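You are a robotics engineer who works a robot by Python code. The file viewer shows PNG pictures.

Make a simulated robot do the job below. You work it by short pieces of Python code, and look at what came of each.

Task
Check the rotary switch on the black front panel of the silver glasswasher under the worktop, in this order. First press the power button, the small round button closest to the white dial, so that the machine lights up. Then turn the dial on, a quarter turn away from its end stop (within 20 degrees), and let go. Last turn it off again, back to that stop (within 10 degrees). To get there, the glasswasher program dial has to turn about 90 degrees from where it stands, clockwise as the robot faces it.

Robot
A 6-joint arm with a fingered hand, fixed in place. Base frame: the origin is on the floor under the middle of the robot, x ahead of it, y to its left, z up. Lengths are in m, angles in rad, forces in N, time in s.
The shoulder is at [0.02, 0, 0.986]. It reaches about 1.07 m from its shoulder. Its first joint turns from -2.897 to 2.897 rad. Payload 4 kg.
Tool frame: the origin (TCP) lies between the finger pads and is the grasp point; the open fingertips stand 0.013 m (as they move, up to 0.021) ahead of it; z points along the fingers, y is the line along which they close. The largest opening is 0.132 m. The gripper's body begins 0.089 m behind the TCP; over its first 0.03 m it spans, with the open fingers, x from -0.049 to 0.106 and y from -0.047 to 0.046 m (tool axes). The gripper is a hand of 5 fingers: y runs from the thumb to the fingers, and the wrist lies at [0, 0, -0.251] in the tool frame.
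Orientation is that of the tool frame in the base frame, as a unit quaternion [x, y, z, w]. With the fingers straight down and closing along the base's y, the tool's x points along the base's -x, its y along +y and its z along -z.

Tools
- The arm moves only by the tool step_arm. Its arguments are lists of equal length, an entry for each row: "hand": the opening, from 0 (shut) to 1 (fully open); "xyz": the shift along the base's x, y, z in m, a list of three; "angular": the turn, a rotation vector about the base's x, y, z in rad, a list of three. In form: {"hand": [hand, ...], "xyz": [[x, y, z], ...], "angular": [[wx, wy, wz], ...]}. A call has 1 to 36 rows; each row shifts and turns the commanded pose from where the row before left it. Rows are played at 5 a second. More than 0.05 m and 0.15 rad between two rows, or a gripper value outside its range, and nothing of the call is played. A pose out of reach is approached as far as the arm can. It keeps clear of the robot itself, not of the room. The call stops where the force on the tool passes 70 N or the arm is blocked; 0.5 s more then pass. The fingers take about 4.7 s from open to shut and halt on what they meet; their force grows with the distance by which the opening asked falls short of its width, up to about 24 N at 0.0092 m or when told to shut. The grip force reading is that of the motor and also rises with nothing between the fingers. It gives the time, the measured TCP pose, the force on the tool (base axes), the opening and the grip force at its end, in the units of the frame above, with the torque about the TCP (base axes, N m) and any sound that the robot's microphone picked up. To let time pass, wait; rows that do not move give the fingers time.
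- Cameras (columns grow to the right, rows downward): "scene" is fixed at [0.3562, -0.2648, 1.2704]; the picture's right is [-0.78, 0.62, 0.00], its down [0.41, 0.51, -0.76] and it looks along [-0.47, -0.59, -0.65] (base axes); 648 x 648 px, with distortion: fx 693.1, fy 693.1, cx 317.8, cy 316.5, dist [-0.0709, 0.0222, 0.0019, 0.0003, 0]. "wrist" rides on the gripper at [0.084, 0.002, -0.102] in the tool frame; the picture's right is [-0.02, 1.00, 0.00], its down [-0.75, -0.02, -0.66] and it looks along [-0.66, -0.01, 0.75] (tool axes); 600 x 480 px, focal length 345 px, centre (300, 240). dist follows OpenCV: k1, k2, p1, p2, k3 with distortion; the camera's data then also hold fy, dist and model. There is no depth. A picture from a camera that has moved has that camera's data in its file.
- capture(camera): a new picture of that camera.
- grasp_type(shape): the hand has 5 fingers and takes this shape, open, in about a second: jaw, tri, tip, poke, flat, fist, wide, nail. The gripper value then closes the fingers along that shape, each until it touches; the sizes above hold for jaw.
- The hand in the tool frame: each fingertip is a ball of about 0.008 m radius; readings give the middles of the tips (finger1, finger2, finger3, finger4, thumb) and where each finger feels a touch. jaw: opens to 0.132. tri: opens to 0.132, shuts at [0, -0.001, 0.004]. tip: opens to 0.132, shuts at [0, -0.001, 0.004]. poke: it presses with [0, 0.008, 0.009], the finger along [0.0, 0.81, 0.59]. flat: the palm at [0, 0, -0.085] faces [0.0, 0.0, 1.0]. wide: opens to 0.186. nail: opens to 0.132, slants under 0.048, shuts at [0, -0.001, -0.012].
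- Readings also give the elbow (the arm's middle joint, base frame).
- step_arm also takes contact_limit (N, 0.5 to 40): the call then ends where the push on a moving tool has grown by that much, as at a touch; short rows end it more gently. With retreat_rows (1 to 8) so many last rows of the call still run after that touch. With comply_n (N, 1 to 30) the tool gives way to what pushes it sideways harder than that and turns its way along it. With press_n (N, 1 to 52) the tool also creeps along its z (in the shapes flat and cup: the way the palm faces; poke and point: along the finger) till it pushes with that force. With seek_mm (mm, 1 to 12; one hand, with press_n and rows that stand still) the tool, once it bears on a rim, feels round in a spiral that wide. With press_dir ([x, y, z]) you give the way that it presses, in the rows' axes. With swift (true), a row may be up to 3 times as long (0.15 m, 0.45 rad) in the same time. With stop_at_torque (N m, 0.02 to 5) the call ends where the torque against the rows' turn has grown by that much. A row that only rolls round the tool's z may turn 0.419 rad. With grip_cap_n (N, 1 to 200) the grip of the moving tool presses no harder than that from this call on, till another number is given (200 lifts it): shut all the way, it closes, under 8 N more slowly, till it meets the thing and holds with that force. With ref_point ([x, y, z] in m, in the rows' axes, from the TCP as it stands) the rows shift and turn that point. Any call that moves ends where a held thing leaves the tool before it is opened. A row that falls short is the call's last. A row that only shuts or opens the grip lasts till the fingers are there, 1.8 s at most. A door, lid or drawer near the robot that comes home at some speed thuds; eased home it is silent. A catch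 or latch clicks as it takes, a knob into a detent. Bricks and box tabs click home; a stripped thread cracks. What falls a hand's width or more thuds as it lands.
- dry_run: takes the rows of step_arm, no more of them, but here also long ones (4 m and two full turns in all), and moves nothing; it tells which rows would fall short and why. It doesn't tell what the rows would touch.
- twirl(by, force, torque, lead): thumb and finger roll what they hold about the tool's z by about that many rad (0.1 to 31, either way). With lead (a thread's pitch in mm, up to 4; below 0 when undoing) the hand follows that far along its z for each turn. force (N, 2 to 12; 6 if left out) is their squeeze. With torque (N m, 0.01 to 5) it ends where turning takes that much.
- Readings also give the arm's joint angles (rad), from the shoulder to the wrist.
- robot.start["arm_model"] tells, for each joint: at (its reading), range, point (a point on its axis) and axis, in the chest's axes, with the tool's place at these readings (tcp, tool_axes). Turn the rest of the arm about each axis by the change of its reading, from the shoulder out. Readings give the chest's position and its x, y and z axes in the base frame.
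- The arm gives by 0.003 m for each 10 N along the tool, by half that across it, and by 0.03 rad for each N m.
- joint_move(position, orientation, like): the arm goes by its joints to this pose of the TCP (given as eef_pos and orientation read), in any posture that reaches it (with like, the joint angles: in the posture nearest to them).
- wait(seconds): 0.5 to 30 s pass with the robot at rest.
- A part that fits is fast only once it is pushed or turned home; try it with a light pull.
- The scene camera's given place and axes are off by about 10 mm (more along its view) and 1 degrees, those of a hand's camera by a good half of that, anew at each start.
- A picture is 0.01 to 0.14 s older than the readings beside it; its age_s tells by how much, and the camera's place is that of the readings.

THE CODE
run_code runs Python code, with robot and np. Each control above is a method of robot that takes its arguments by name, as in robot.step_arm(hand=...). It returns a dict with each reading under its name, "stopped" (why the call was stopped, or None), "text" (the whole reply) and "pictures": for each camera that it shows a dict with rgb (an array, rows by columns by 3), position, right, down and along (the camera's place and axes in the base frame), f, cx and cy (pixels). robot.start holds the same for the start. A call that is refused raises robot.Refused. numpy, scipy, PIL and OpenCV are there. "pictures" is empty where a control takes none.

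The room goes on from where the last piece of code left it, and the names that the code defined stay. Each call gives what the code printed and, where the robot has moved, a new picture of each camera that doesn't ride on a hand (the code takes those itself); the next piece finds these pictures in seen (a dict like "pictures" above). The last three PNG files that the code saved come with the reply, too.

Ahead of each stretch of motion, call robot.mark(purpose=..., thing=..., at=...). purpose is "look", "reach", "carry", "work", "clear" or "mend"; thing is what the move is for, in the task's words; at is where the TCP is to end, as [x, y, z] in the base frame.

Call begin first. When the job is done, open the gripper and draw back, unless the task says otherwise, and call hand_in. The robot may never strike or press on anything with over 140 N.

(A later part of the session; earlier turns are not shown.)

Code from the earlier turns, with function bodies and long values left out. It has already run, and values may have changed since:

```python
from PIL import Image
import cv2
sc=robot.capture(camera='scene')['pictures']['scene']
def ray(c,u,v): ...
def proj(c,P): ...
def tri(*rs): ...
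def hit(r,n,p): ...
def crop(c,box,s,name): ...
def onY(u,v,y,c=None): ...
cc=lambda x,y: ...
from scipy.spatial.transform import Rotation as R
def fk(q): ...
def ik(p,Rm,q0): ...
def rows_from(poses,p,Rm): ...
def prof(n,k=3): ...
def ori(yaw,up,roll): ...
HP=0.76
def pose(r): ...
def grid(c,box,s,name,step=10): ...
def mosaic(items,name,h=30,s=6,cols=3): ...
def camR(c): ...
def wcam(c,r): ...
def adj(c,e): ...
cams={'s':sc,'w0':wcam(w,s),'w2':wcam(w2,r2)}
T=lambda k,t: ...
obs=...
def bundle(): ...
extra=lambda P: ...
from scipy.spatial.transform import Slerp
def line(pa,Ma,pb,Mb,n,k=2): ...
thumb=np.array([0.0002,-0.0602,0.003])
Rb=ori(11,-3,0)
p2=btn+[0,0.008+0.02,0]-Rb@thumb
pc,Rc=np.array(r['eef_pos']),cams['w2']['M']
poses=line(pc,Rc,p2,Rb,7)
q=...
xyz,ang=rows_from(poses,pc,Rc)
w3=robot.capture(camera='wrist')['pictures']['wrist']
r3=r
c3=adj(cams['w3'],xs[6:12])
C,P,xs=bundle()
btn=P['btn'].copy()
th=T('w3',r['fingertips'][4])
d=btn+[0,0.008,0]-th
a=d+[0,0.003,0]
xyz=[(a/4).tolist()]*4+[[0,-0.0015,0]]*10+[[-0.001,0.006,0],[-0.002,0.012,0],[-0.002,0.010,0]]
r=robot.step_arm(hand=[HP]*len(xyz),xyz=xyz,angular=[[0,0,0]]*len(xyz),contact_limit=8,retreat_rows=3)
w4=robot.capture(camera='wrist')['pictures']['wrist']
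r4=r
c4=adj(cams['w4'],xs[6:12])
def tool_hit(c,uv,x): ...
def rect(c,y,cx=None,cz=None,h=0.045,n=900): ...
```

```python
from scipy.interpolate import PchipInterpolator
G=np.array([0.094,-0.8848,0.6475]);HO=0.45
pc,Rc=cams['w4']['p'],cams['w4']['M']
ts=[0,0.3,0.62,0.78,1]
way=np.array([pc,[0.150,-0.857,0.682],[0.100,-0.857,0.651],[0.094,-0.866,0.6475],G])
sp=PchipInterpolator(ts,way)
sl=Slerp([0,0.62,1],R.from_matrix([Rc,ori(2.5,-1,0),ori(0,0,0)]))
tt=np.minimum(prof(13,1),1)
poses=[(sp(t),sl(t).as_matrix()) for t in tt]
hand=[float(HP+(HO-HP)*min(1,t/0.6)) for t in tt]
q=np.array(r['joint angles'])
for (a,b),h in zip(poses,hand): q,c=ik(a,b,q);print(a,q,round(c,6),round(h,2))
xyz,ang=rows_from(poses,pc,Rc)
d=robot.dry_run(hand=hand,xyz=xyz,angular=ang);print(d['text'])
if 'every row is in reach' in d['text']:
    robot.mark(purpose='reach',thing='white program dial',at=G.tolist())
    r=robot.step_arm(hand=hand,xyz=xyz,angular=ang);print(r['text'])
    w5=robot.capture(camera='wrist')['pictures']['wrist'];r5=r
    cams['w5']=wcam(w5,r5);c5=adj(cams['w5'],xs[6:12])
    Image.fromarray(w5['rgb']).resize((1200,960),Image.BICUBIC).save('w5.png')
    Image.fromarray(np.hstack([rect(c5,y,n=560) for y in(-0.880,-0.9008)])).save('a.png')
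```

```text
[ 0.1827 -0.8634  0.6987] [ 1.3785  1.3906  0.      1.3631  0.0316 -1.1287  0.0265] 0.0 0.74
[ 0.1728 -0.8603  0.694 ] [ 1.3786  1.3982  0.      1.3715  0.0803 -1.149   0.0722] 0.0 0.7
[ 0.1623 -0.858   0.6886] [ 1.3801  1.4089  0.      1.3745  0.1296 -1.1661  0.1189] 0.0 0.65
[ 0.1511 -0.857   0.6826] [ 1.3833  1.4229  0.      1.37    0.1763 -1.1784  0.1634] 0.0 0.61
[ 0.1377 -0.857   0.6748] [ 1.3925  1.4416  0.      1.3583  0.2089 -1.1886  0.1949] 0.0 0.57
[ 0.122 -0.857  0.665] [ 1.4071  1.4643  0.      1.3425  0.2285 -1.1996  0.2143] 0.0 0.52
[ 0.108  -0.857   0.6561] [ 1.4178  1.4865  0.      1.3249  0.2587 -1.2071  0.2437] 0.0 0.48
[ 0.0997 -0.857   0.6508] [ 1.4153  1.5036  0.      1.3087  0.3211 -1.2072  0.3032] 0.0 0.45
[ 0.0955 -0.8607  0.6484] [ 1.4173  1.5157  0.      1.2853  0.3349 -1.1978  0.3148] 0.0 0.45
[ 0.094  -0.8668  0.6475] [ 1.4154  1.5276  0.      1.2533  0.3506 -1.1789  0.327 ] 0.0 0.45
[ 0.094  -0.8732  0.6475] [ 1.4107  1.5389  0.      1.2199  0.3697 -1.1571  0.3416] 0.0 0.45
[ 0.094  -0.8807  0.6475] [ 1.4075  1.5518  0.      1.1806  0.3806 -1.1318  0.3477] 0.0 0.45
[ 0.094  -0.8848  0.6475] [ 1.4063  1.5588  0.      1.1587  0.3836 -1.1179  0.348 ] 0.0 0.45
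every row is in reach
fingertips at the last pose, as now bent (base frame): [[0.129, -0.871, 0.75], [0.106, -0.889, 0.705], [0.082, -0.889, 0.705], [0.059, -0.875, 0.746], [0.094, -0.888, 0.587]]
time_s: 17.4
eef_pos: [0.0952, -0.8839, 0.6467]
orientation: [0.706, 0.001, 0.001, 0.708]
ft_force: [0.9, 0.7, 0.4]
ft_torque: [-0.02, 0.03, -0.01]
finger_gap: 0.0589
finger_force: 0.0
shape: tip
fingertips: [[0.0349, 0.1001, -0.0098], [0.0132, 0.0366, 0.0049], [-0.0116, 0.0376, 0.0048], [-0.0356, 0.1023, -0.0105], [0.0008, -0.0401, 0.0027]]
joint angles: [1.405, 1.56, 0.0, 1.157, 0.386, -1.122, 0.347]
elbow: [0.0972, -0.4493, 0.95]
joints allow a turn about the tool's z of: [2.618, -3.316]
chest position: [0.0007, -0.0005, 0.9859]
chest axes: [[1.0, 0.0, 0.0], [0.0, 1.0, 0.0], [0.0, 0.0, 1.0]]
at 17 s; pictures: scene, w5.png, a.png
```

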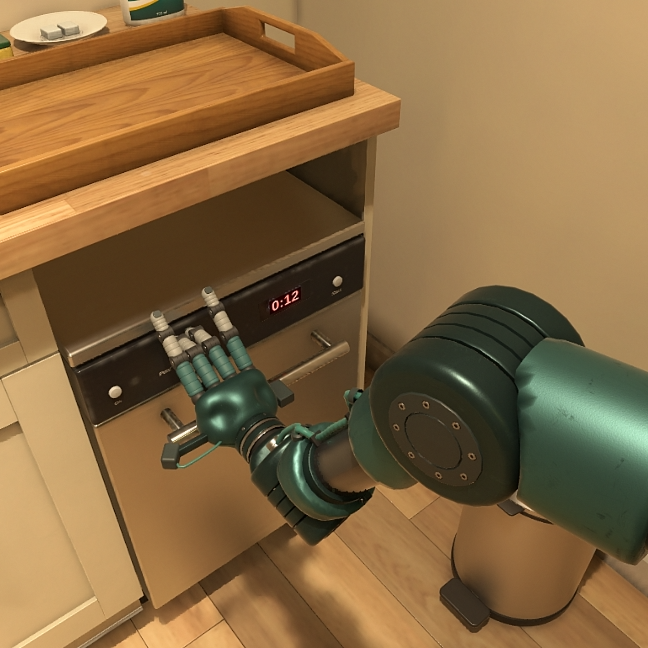

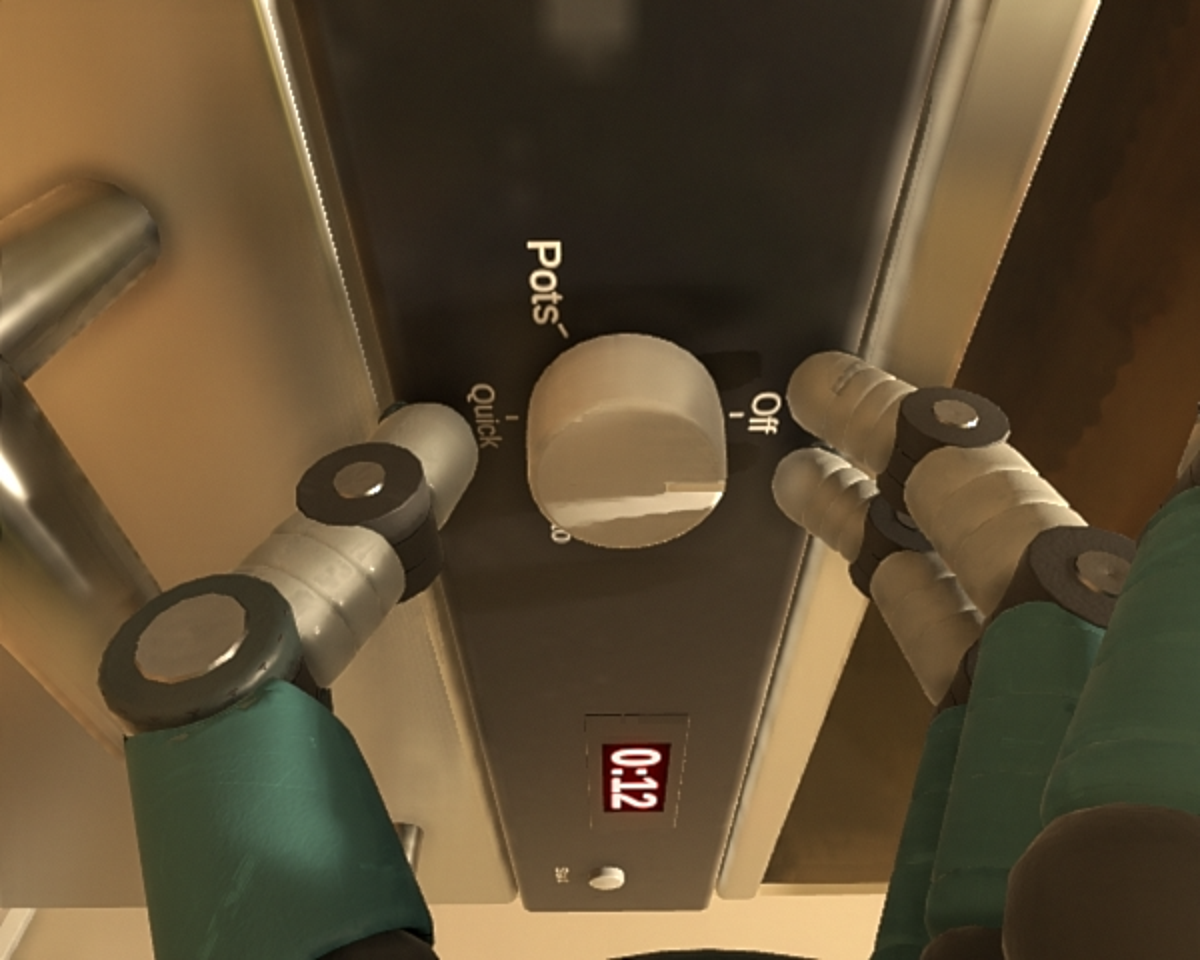

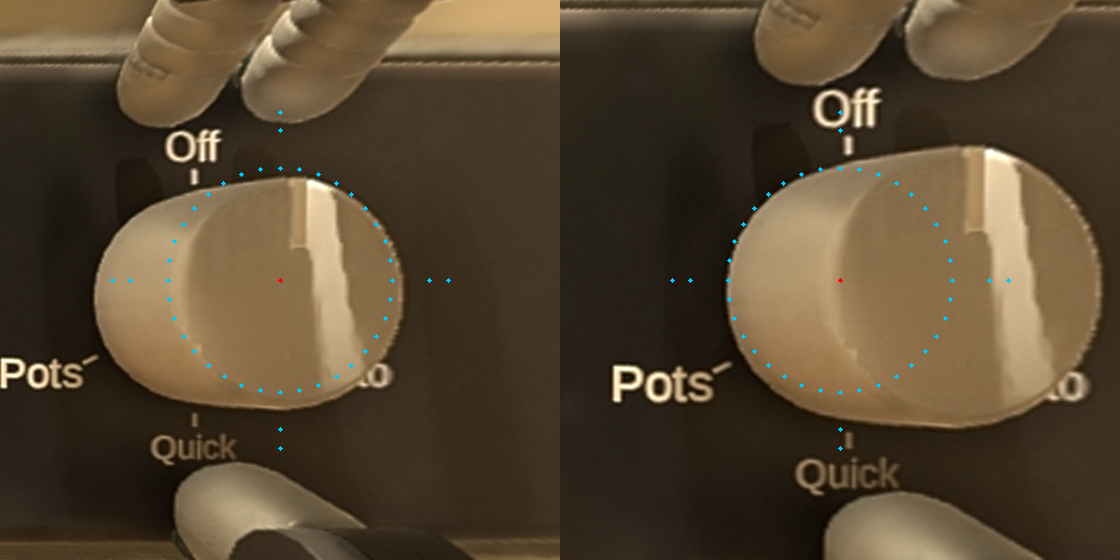

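```python
robot.mark(purpose='reach',thing='white program dial',at=[0.0935,-0.8848,0.646])
r=robot.step_arm(hand=[0.38,0.0],xyz=[[-0.0017,-0.0009,-0.0008],[0,0,0]],angular=[[0,0,0]]*2,grip_cap_n=12);print(r['text'])
def look(k):
    wi=robot.capture(camera='wrist')['pictures']['wrist']
    cams[k]=wcam(wi,r);c=adj(cams[k],xs[6:12])
    Image.fromarray(wi['rgb']).resize((1200,960),Image.BICUBIC).save(k+'.png')
    Image.fromarray(np.hstack([rect(c,y,cx=0.0935,cz=0.6467,n=560) for y in(-0.880,-0.9008)])).save('a.png')
    return c
c6=look('w6')
```

```text
time_s: 19.7
eef_pos: [0.0927, -0.8852, 0.6469]
orientation: [0.706, 0.001, -0.001, 0.708]
ft_force: [0.4, -0.5, 0.1]
ft_torque: [0.03, -0.02, -0.01]
finger_gap: 0.0326
finger_force: 8.6
shape: tip
fingertips: [[0.0353, 0.0912, -0.0033], [0.0117, 0.0215, 0.0057], [-0.0114, 0.0218, 0.0049], [-0.0348, 0.092, -0.0022], [0.0002, -0.0267, 0.0039]]
touch: [-, [0.0081, 0.0165, 0.0046], [-0.0073, 0.0171, 0.0046], -, [0.0003, -0.0205, 0.0034]]
joint angles: [1.408, 1.56, 0.0, 1.155, 0.375, -1.122, 0.337]
elbow: [0.0954, -0.4491, 0.9482]
joints allow a turn about the tool's z of: [2.618, -3.316]
chest position: [0.0007, -0.0005, 0.9859]
chest axes: [[1.0, 0.0, 0.0], [0.0, 1.0, 0.0], [0.0, 0.0, 1.0]]
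at 20 s; pictures: scene, w6.png, a.png
```

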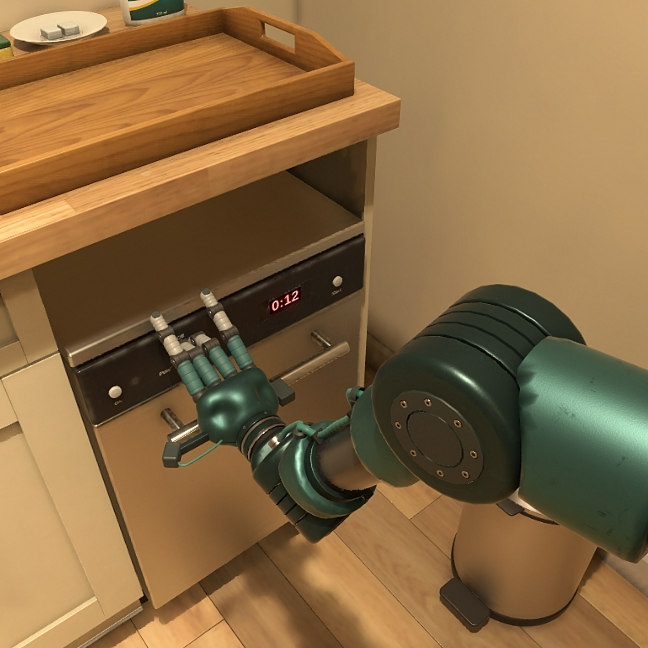

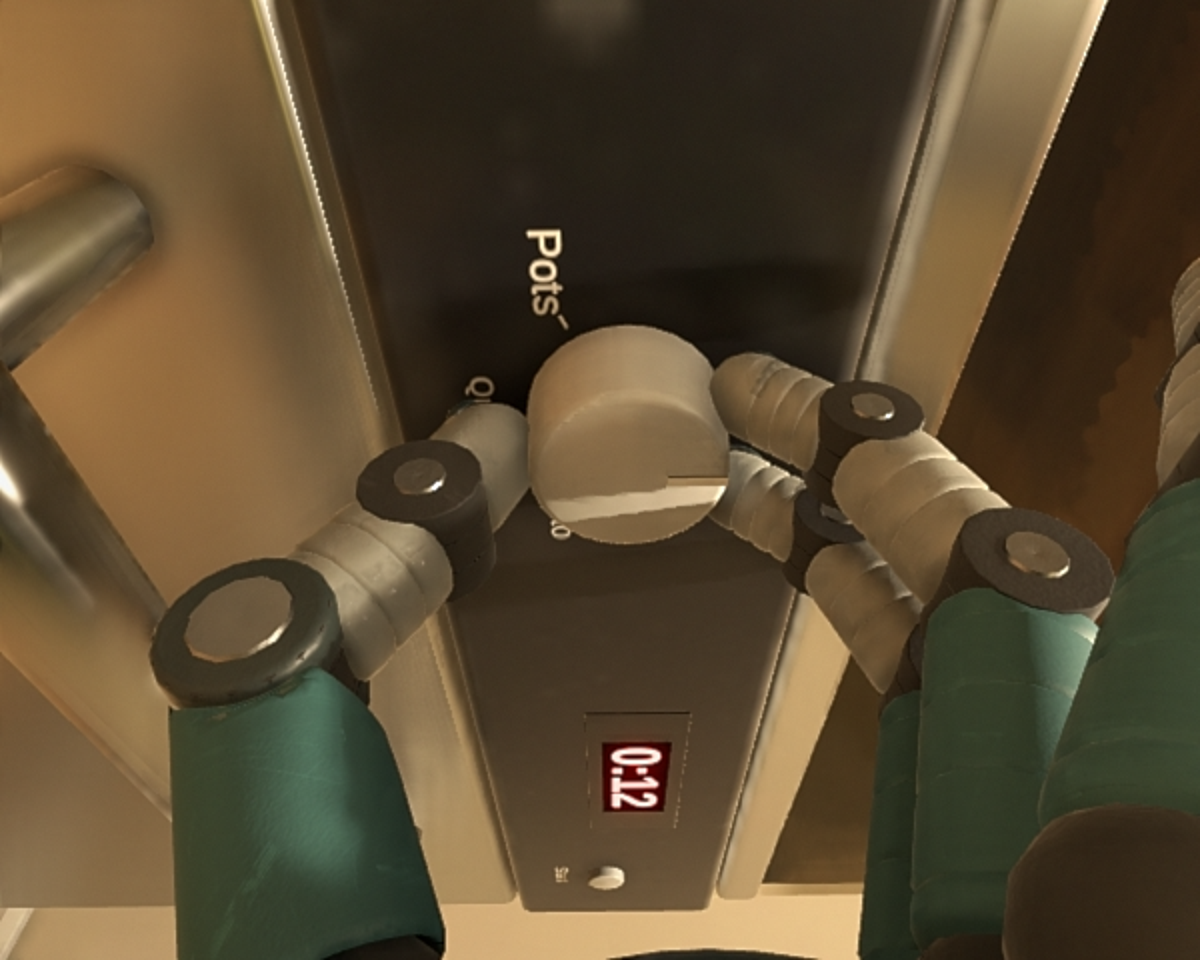

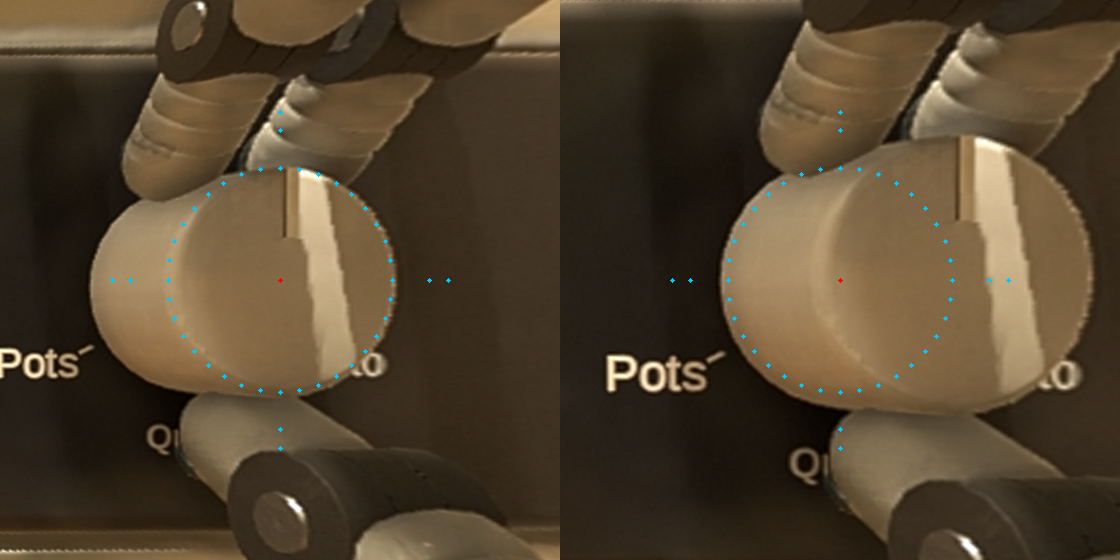

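```python
robot.mark(purpose='work',thing='white program dial (turn on)',at=r['eef_pos'])
da=np.diff(np.r_[0,prof(12,1)])*np.radians(91)
r=robot.step_arm(hand=[0.0]*12,xyz=[[0,0,0]]*12,angular=[[0,-float(a),0] for a in da],ref_point=[0,0,-0.001],stop_at_torque=0.7);print(r['text'])
c7=look('w7')
```

```text
time_s: 22.5
eef_pos: [0.092, -0.8857, 0.6457]
orientation: [0.494, -0.503, 0.506, 0.497]
ft_force: [2.2, 3.5, 3.5]
ft_torque: [0.04, 0.02, 0.05]
finger_gap: 0.0323
finger_force: 12.2
shape: tip
fingertips: [[0.0352, 0.0773, 0.0042], [0.0128, 0.0214, 0.0043], [-0.0122, 0.0208, 0.0057], [-0.0351, 0.0778, 0.003], [0.0002, -0.0267, 0.0039]]
touch: [-, [0.0087, 0.017, 0.0044], [-0.0078, 0.0161, 0.0046], -, [0.0012, -0.0195, 0.003]]
joint angles: [1.408, 1.566, 0.0, 1.148, 0.377, -1.122, 1.932]
elbow: [0.0902, -0.4511, 0.9464]
joints allow a turn about the tool's z of: [1.047, -4.887]
chest position: [0.0007, -0.0004, 0.9859]
chest axes: [[1.0, 0.0, 0.0], [0.0, 1.0, -0.0001], [0.0, 0.0001, 1.0]]
heard: click
at 23 s; pictures: scene, w7.png, a.png
```

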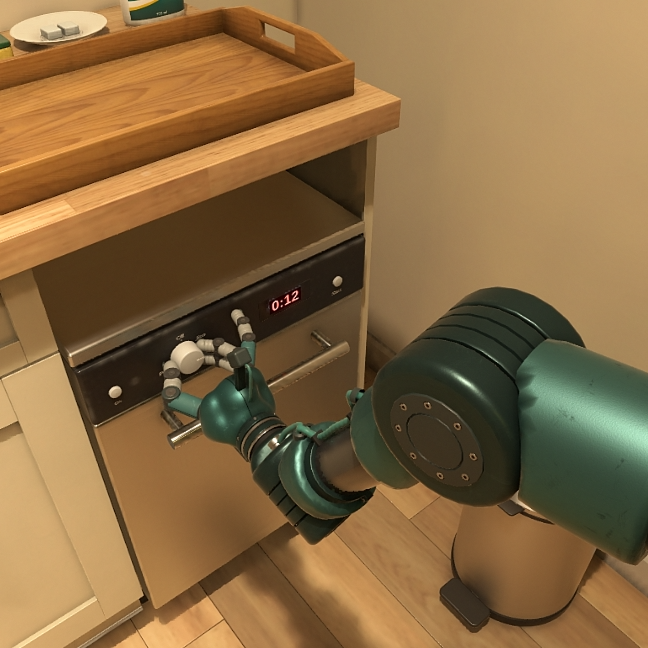

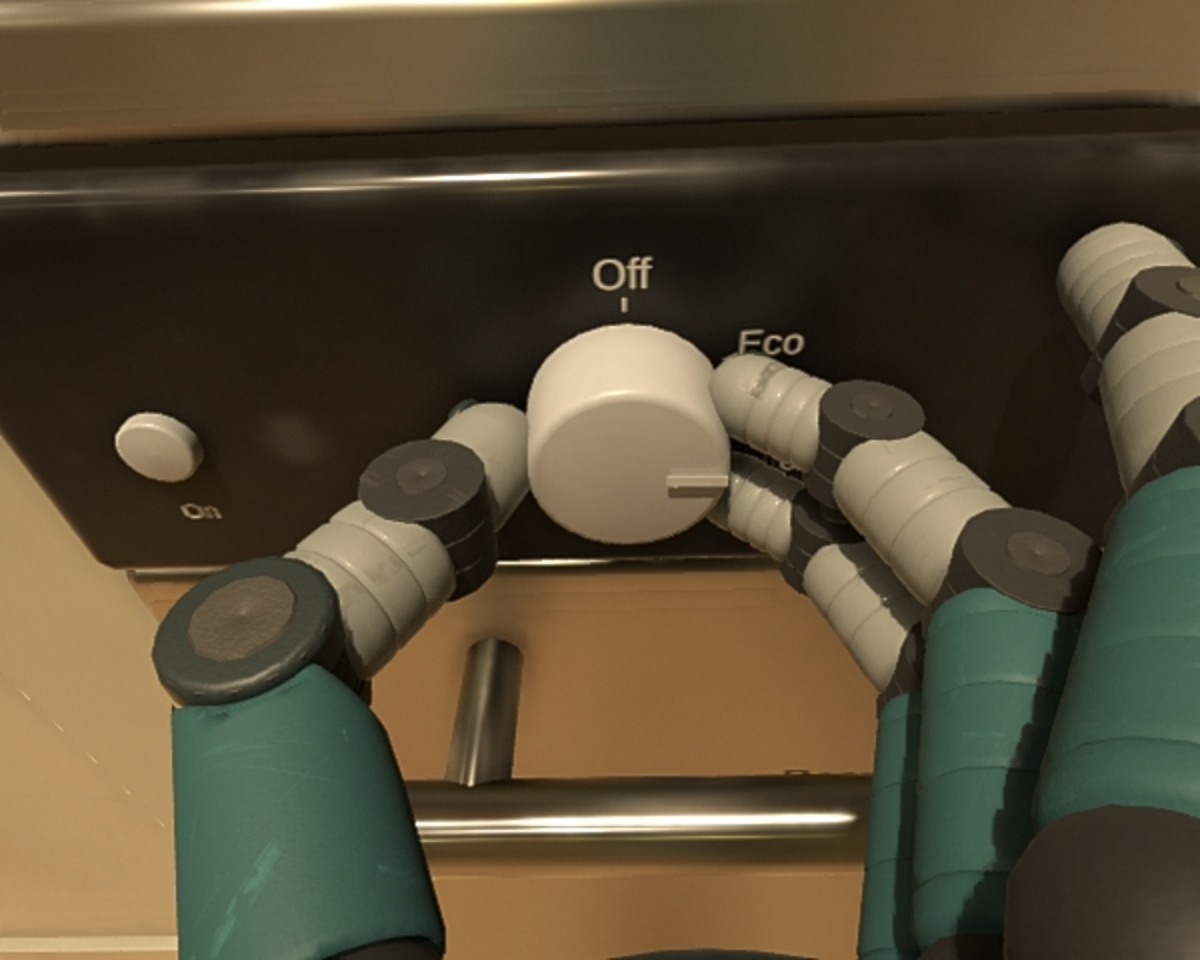

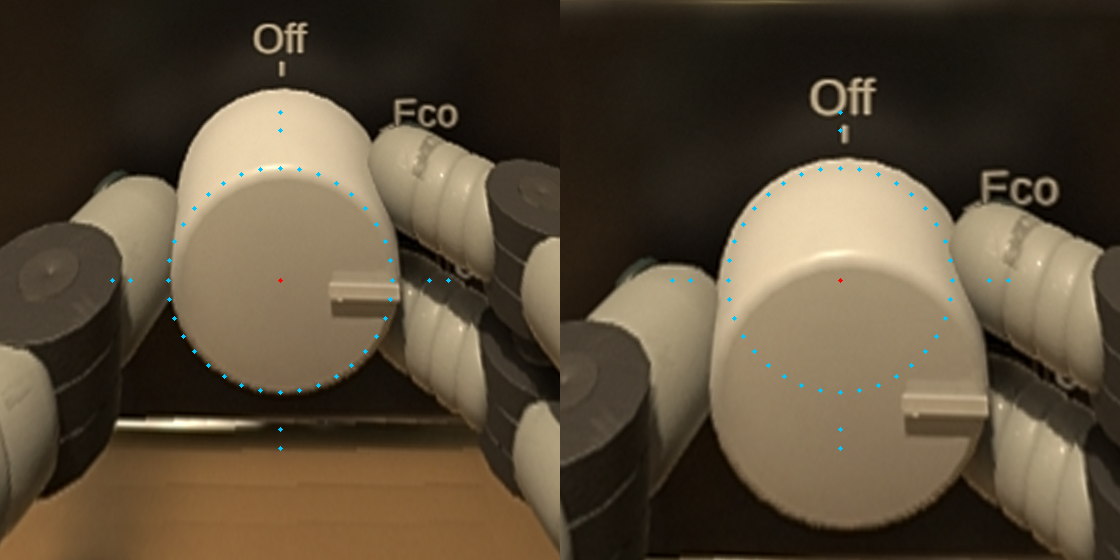

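```python
robot.mark(purpose='clear',thing='white program dial (let go at on)',at=r['eef_pos'])
n=7
r=robot.step_arm(hand=[0.5]*n,xyz=[[0,0,0]]*n,angular=[[0,0,0]]*n);print(r['text'])
c8=look('w8')
```

```text
time_s: 25.7
eef_pos: [0.092, -0.8857, 0.6457]
orientation: [0.494, -0.503, 0.507, 0.497]
ft_force: [-0.1, 0.2, -0.1]
mean force: [0.05, 0.32, 0.25]
ft_torque: [0.0, -0.01, 0.02]
finger_gap: 0.0645
finger_force: 0.0
shape: tip
fingertips: [[0.0355, 0.1005, -0.0098], [0.0115, 0.0404, 0.0046], [-0.0117, 0.0405, 0.0048], [-0.0353, 0.1012, -0.0123], [-0.0004, -0.0409, 0.0033]]
joint angles: [1.408, 1.566, 0.0, 1.148, 0.379, -1.122, 1.932]
elbow: [0.0902, -0.4511, 0.9464]
joints allow a turn about the tool's z of: [1.047, -4.887]
chest position: [0.0007, -0.0005, 0.9859]
chest axes: [[1.0, 0.0, 0.0], [0.0, 1.0, 0.0], [0.0, 0.0, 1.0]]
at 26 s; pictures: scene, w8.png, a.png
```

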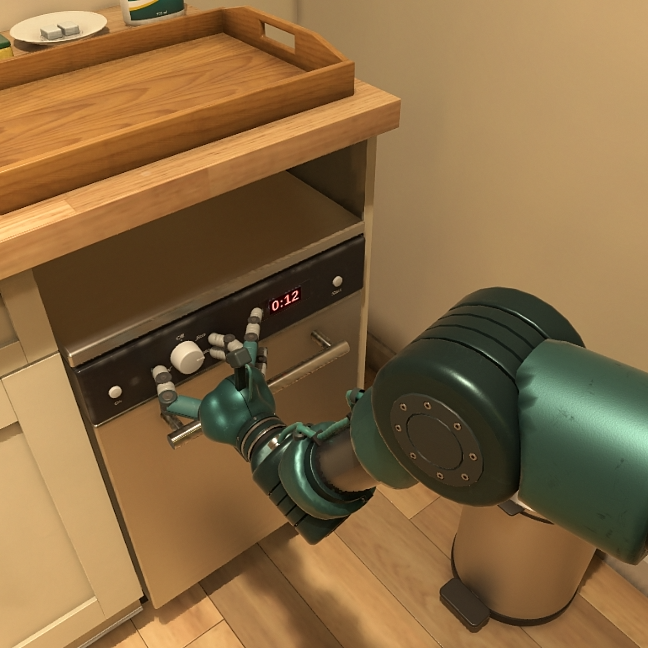

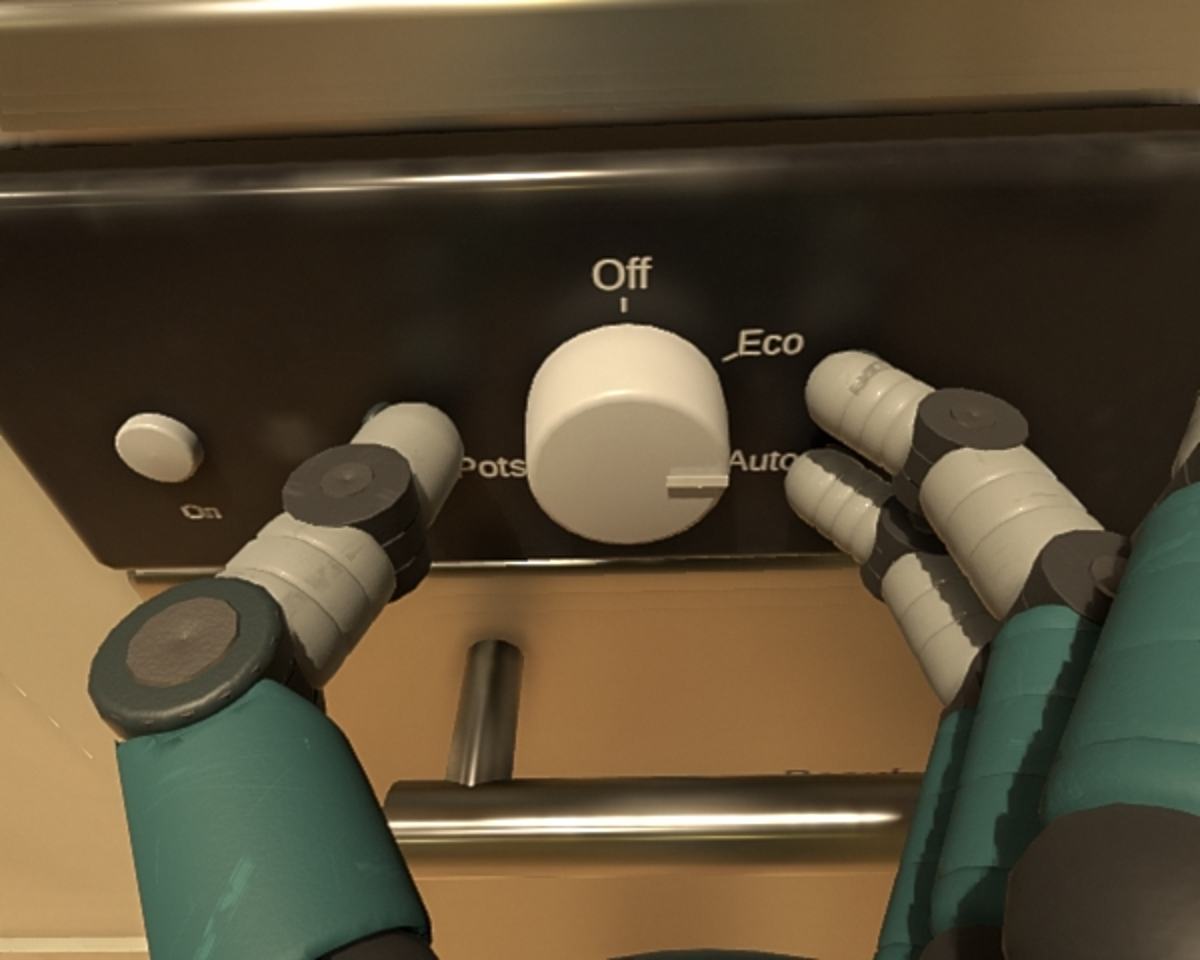

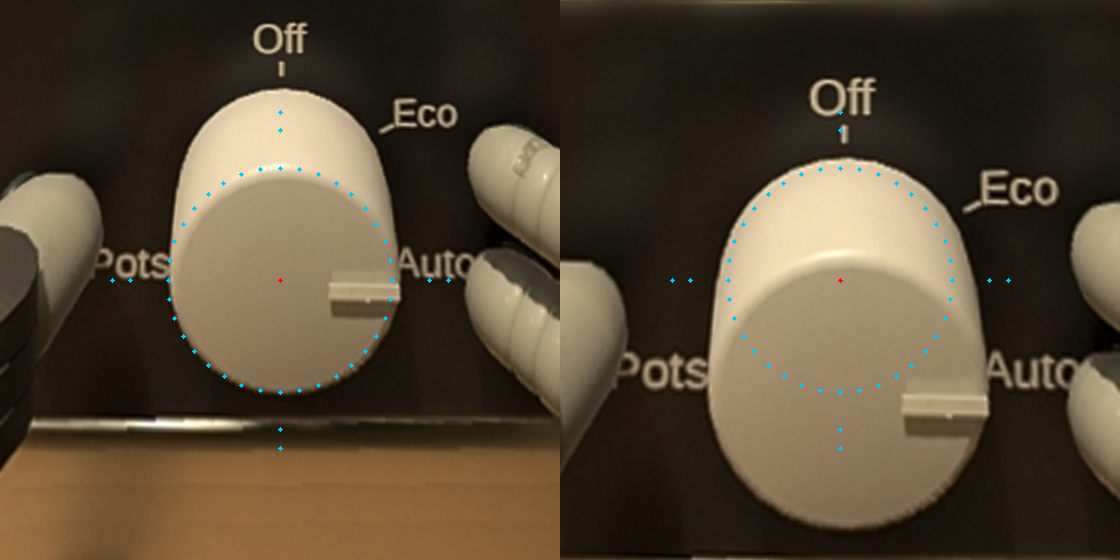

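```python
robot.mark(purpose='reach',thing='white program dial',at=[0.092,-0.885,0.646])
r=robot.step_arm(hand=[0.42,0.0],xyz=[[0.0002,0.0007,0.0003],[0,0,0]],angular=[[0,0,0]]*2,grip_cap_n=12);print(r['text'])
if r['finger_force']>4 and 0.028<r['finger_gap']<0.038:
    robot.mark(purpose='work',thing='white program dial (turn off)',at=[0.093,-0.885,0.647])
    da=np.radians([4.5]+[8.2]*10+[3.5,1.8])
    n=len(da)
    r=robot.step_arm(hand=[0.0]*n,xyz=[[0,0,0]]*n,angular=[[0,float(a),0] for a in da],ref_point=[0.001,0,0],stop_at_torque=0.4);print(r['text'])
c9=look('w9')
```

```text
time_s: 28.7
eef_pos: [0.0915, -0.8843, 0.6462]
orientation: [0.494, -0.503, 0.507, 0.497]
ft_force: [-0.4, -0.7, -0.4]
ft_torque: [0.04, 0.03, -0.05]
finger_gap: 0.0302
finger_force: 12.1
shape: tip
fingertips: [[0.0349, 0.0916, -0.0035], [0.0125, 0.0203, 0.0055], [-0.0118, 0.0199, 0.006], [-0.0349, 0.0879, -0.0028], [-0.0004, -0.0281, 0.0031]]
touch: [-, [0.0074, 0.0159, 0.0062], [-0.008, 0.0151, 0.0063], -, [0.0014, -0.0216, 0.003]]
joint angles: [1.41, 1.564, 0.0, 1.152, 0.379, -1.126, 1.934]
elbow: [0.0902, -0.4511, 0.9464]
joints allow a turn about the tool's z of: [1.047, -4.887]
chest position: [0.0007, -0.0005, 0.9859]
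chest axes: [[1.0, 0.0, 0.0], [0.0, 1.0, 0.0], [0.0, 0.0, 1.0]]
time_s: 31.8
eef_pos: [0.0931, -0.8847, 0.6486]
orientation: [0.705, 0.007, -0.003, 0.71]
ft_force: [-1.3, 0.9, -0.7]
ft_torque: [-0.01, 0.02, -0.05]
finger_gap: 0.0299
finger_force: 8.4
shape: tip
fingertips: [[0.0353, 0.0776, 0.0039], [0.0125, 0.0203, 0.0055], [-0.0118, 0.0199, 0.006], [-0.0348, 0.0785, 0.0034], [-0.0004, -0.0281, 0.0031]]
touch: [-, [0.0081, 0.0156, 0.0058], [-0.0082, 0.0159, 0.0057], -, [0.001, -0.0203, 0.0025]]
joint angles: [1.414, 1.559, 0.0, 1.159, 0.363, -1.131, 0.316]
elbow: [0.0912, -0.4494, 0.9512]
joints allow a turn about the tool's z of: [2.618, -3.316]
chest position: [0.0007, -0.0005, 0.9859]
chest axes: [[1.0, 0.0, 0.0], [0.0, 1.0, 0.0], [0.0, 0.0, 1.0]]
heard: click, click
at 32 s; pictures: scene, w9.png, a.png
```

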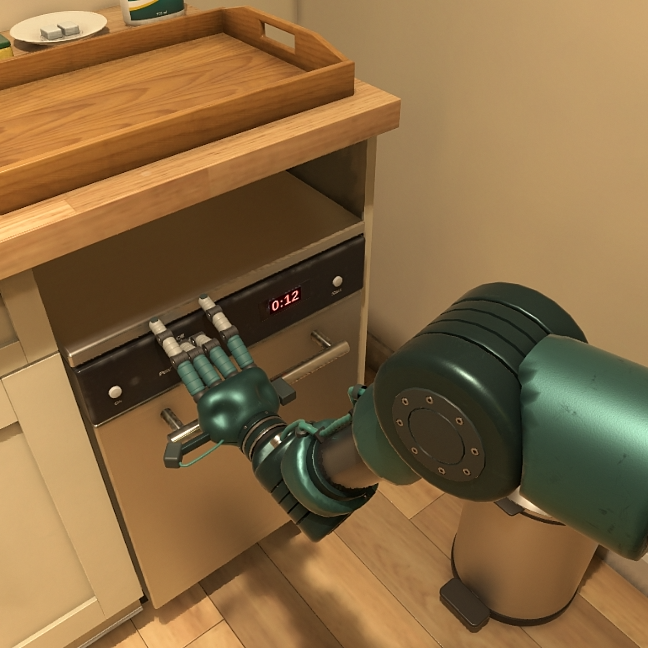

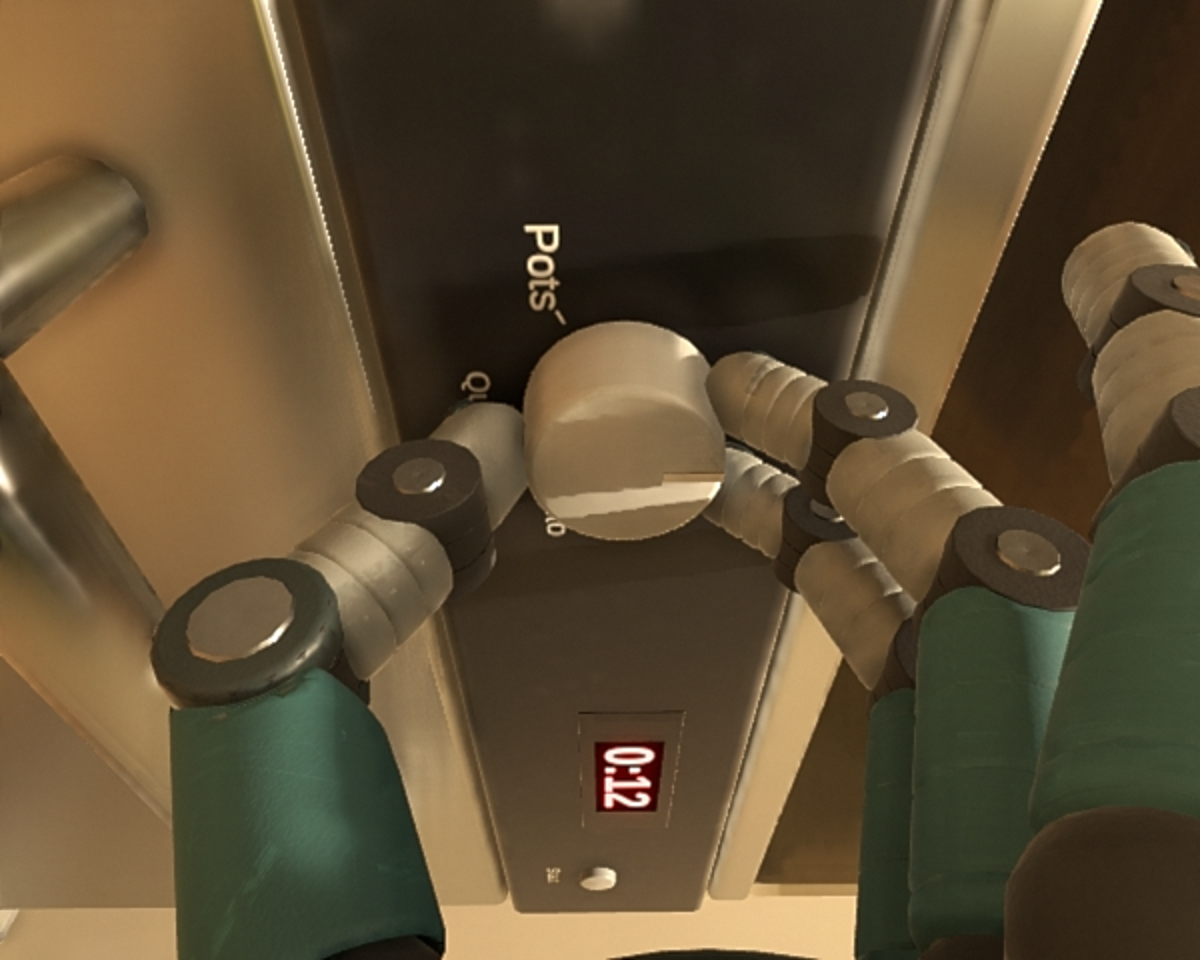

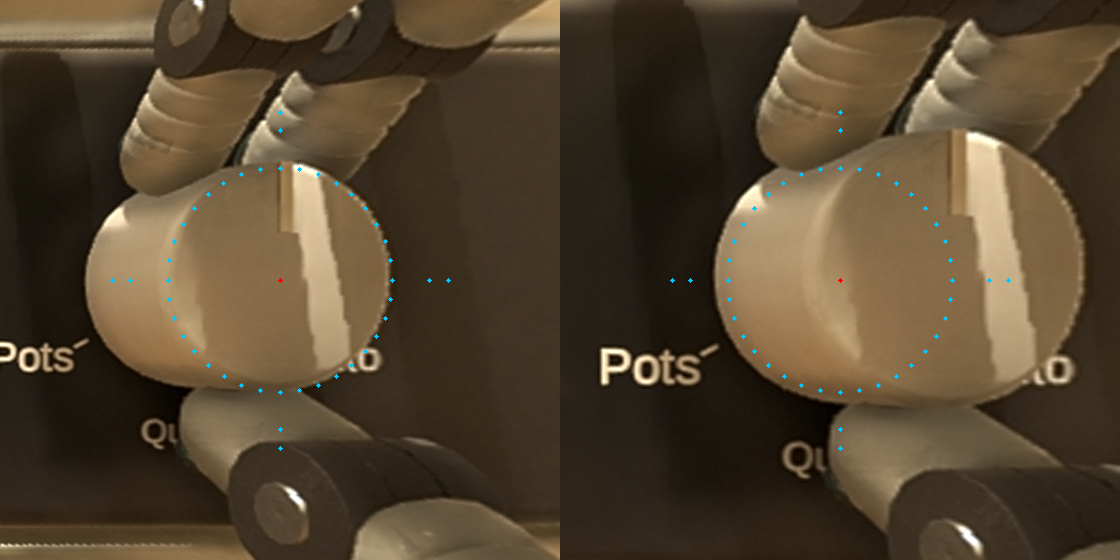

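```python
pc,Rc=cams['w9']['p'],cams['w9']['M']
E=np.array([0.086,-0.745,0.695])
sp=PchipInterpolator([0,0.25,1],np.array([pc,pc+[-0.0005,0.033,0.003],E]))
sl=Slerp([0,0.25,1],R.from_matrix([Rc,ori(2,-2,0),ori(5,-15,0)]))
tt=np.minimum(prof(9,1),1)
poses=[(sp(t),sl(t).as_matrix()) for t in tt]
xyz,ang=rows_from(poses,pc,Rc)
hand=[0.45]+[float(0.45+0.55*np.clip((t-0.15)/0.85,0,1)) for t in tt]
xyz=[[0,0,0]]+xyz;ang=[[0,0,0]]+ang
q=np.array(r['joint angles'])
for a,b in poses: q,c=ik(a,b,q);print(a,q,round(c,6))
d=robot.dry_run(hand=hand,xyz=xyz,angular=ang);print(d['text'])
if 'every row is in reach' in d['text']:
    robot.mark(purpose='clear',thing='white program dial',at=E.tolist())
    r=robot.step_arm(hand=hand,xyz=xyz,angular=ang);print(r['text'])
    c10=look('w10')
    sce=robot.capture(camera='scene')['pictures']['scene']
    mosaic([(sc,188,355),(sce,188,355)],'b.png',cols=2,s=8)
```

```text
[ 0.093  -0.8766  0.6489] [ 1.414   1.5411  0.      1.2071  0.3587 -1.1511  0.3204] 0.0
[ 0.0928 -0.8601  0.6505] [ 1.4186  1.5045  0.      1.2992  0.3398 -1.1888  0.3165] 0.0
[ 0.0924 -0.8432  0.653 ] [ 1.423   1.4646  0.      1.3916  0.316  -1.2151  0.3027] 0.0
[ 0.0917 -0.8259  0.657 ] [ 1.4277  1.4196  0.      1.4847  0.2862 -1.2286  0.2779] 0.0
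[ 0.0909 -0.8085  0.6628] [ 1.4351  1.373   0.      1.5751  0.243  -1.2384  0.2388] 0.0
[ 0.0897 -0.7907  0.6702] [ 1.4455  1.3248  0.      1.6628  0.1858 -1.2441  0.1846] 0.0
[ 0.0884 -0.7727  0.6791] [ 1.4588  1.2753  0.      1.7476  0.1165 -1.2449  0.1169] 0.0
[ 0.0868 -0.7543  0.6894] [ 1.4747  1.2248  0.      1.8296  0.0398 -1.2405  0.0403] 0.0
[ 0.086 -0.745  0.695] [ 1.4833  1.1991  0.      1.8695  0.0008 -1.2361  0.0007] 0.0
every row is in reach
fingertips at the last pose, as now bent (base frame): [[0.123, -0.767, 0.767], [0.099, -0.754, 0.712], [0.075, -0.757, 0.711], [0.053, -0.772, 0.768], [0.085, -0.741, 0.666]]
time_s: 35.4
eef_pos: [0.0843, -0.7449, 0.6933]
orientation: [0.793, 0.034, 0.025, 0.608]
ft_force: [0.6, -0.3, 0.7]
ft_torque: [0.01, -0.02, 0.0]
finger_gap: 0.1022
finger_force: 0.1
shape: tip
fingertips: [[0.0349, 0.1002, -0.0094], [0.0116, 0.0636, 0.0058], [-0.0115, 0.0619, 0.0057], [-0.035, 0.1031, -0.0112], [-0.0005, -0.0618, 0.0036]]
joint angles: [1.478, 1.201, 0.0, 1.866, 0.028, -1.234, 0.026]
elbow: [0.0564, -0.4356, 1.1117]
joints allow a turn about the tool's z of: [2.967, -3.142]
chest position: [0.0007, -0.0005, 0.9859]
chest axes: [[1.0, 0.0, 0.0], [0.0, 1.0, 0.0], [0.0, 0.0, 1.0]]
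at 36 s; pictures: scene, w10.png, a.png, b.png
```

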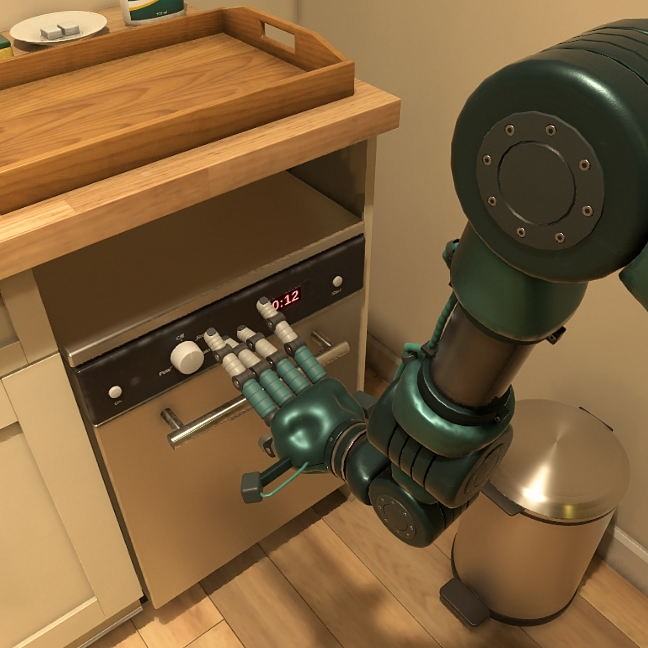

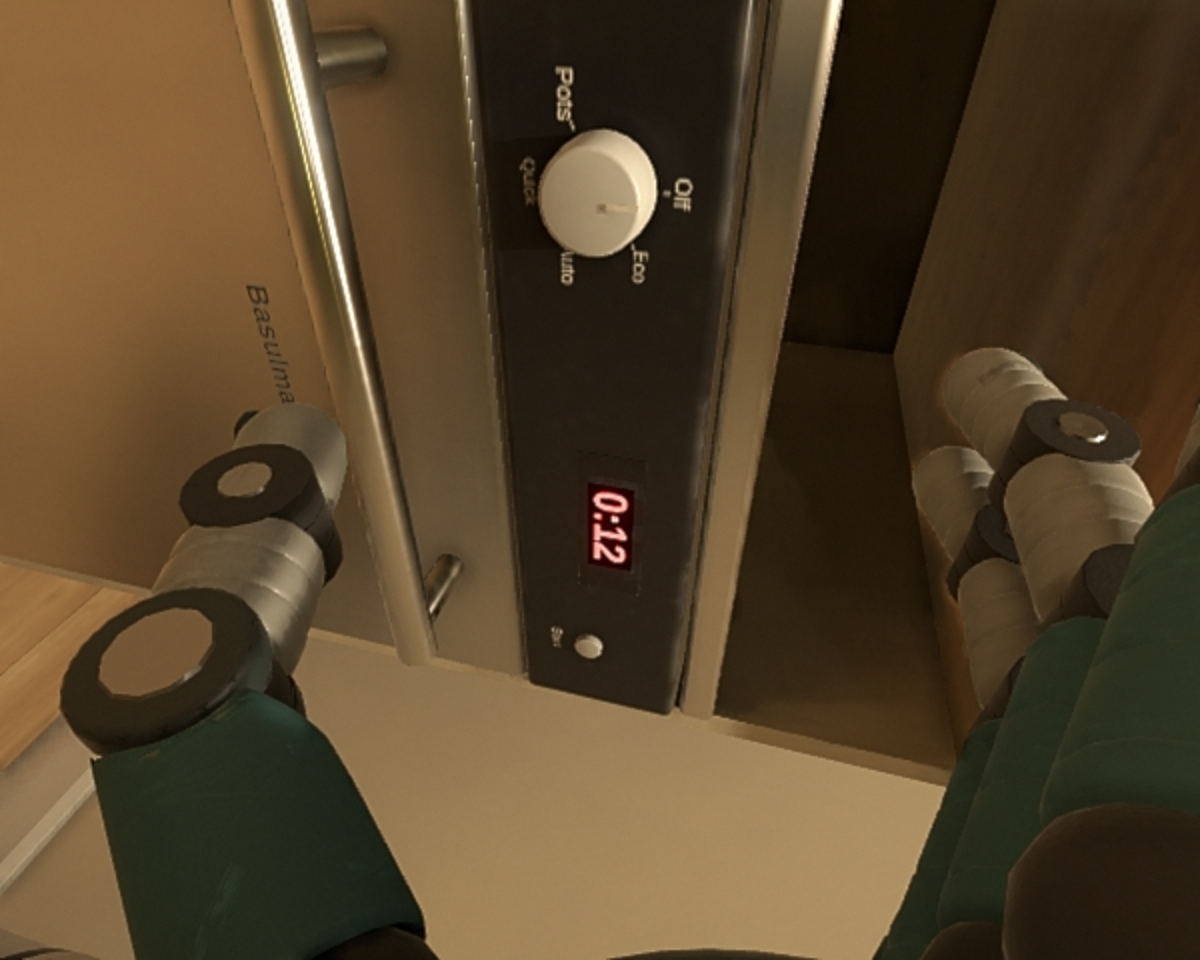

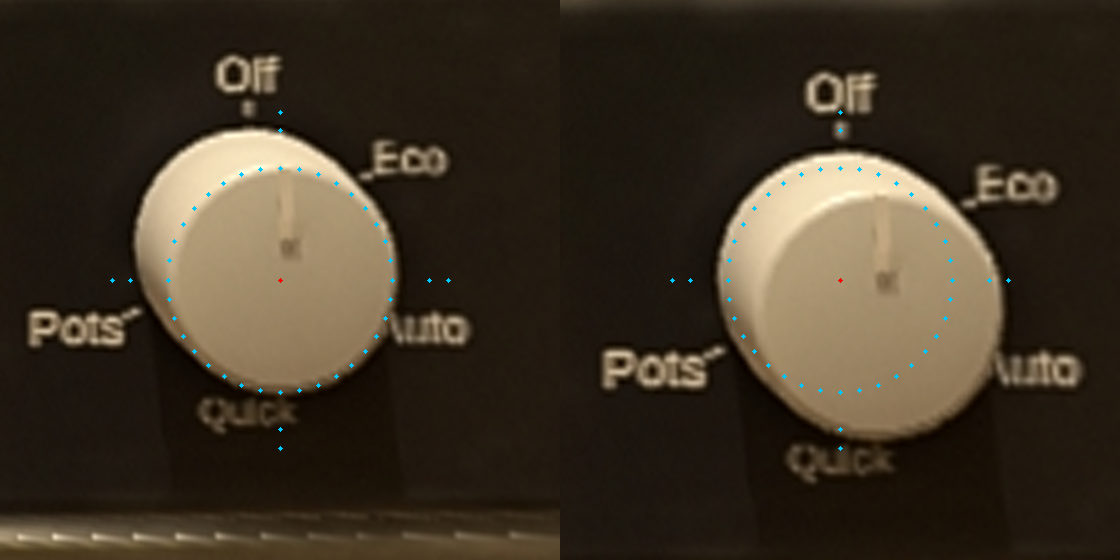

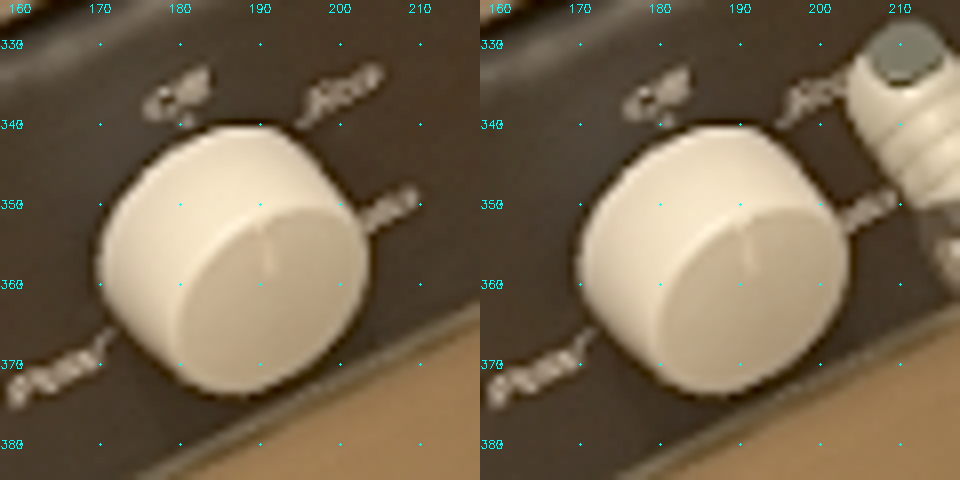

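Request:
hand_in()

```text
Handed in.
```

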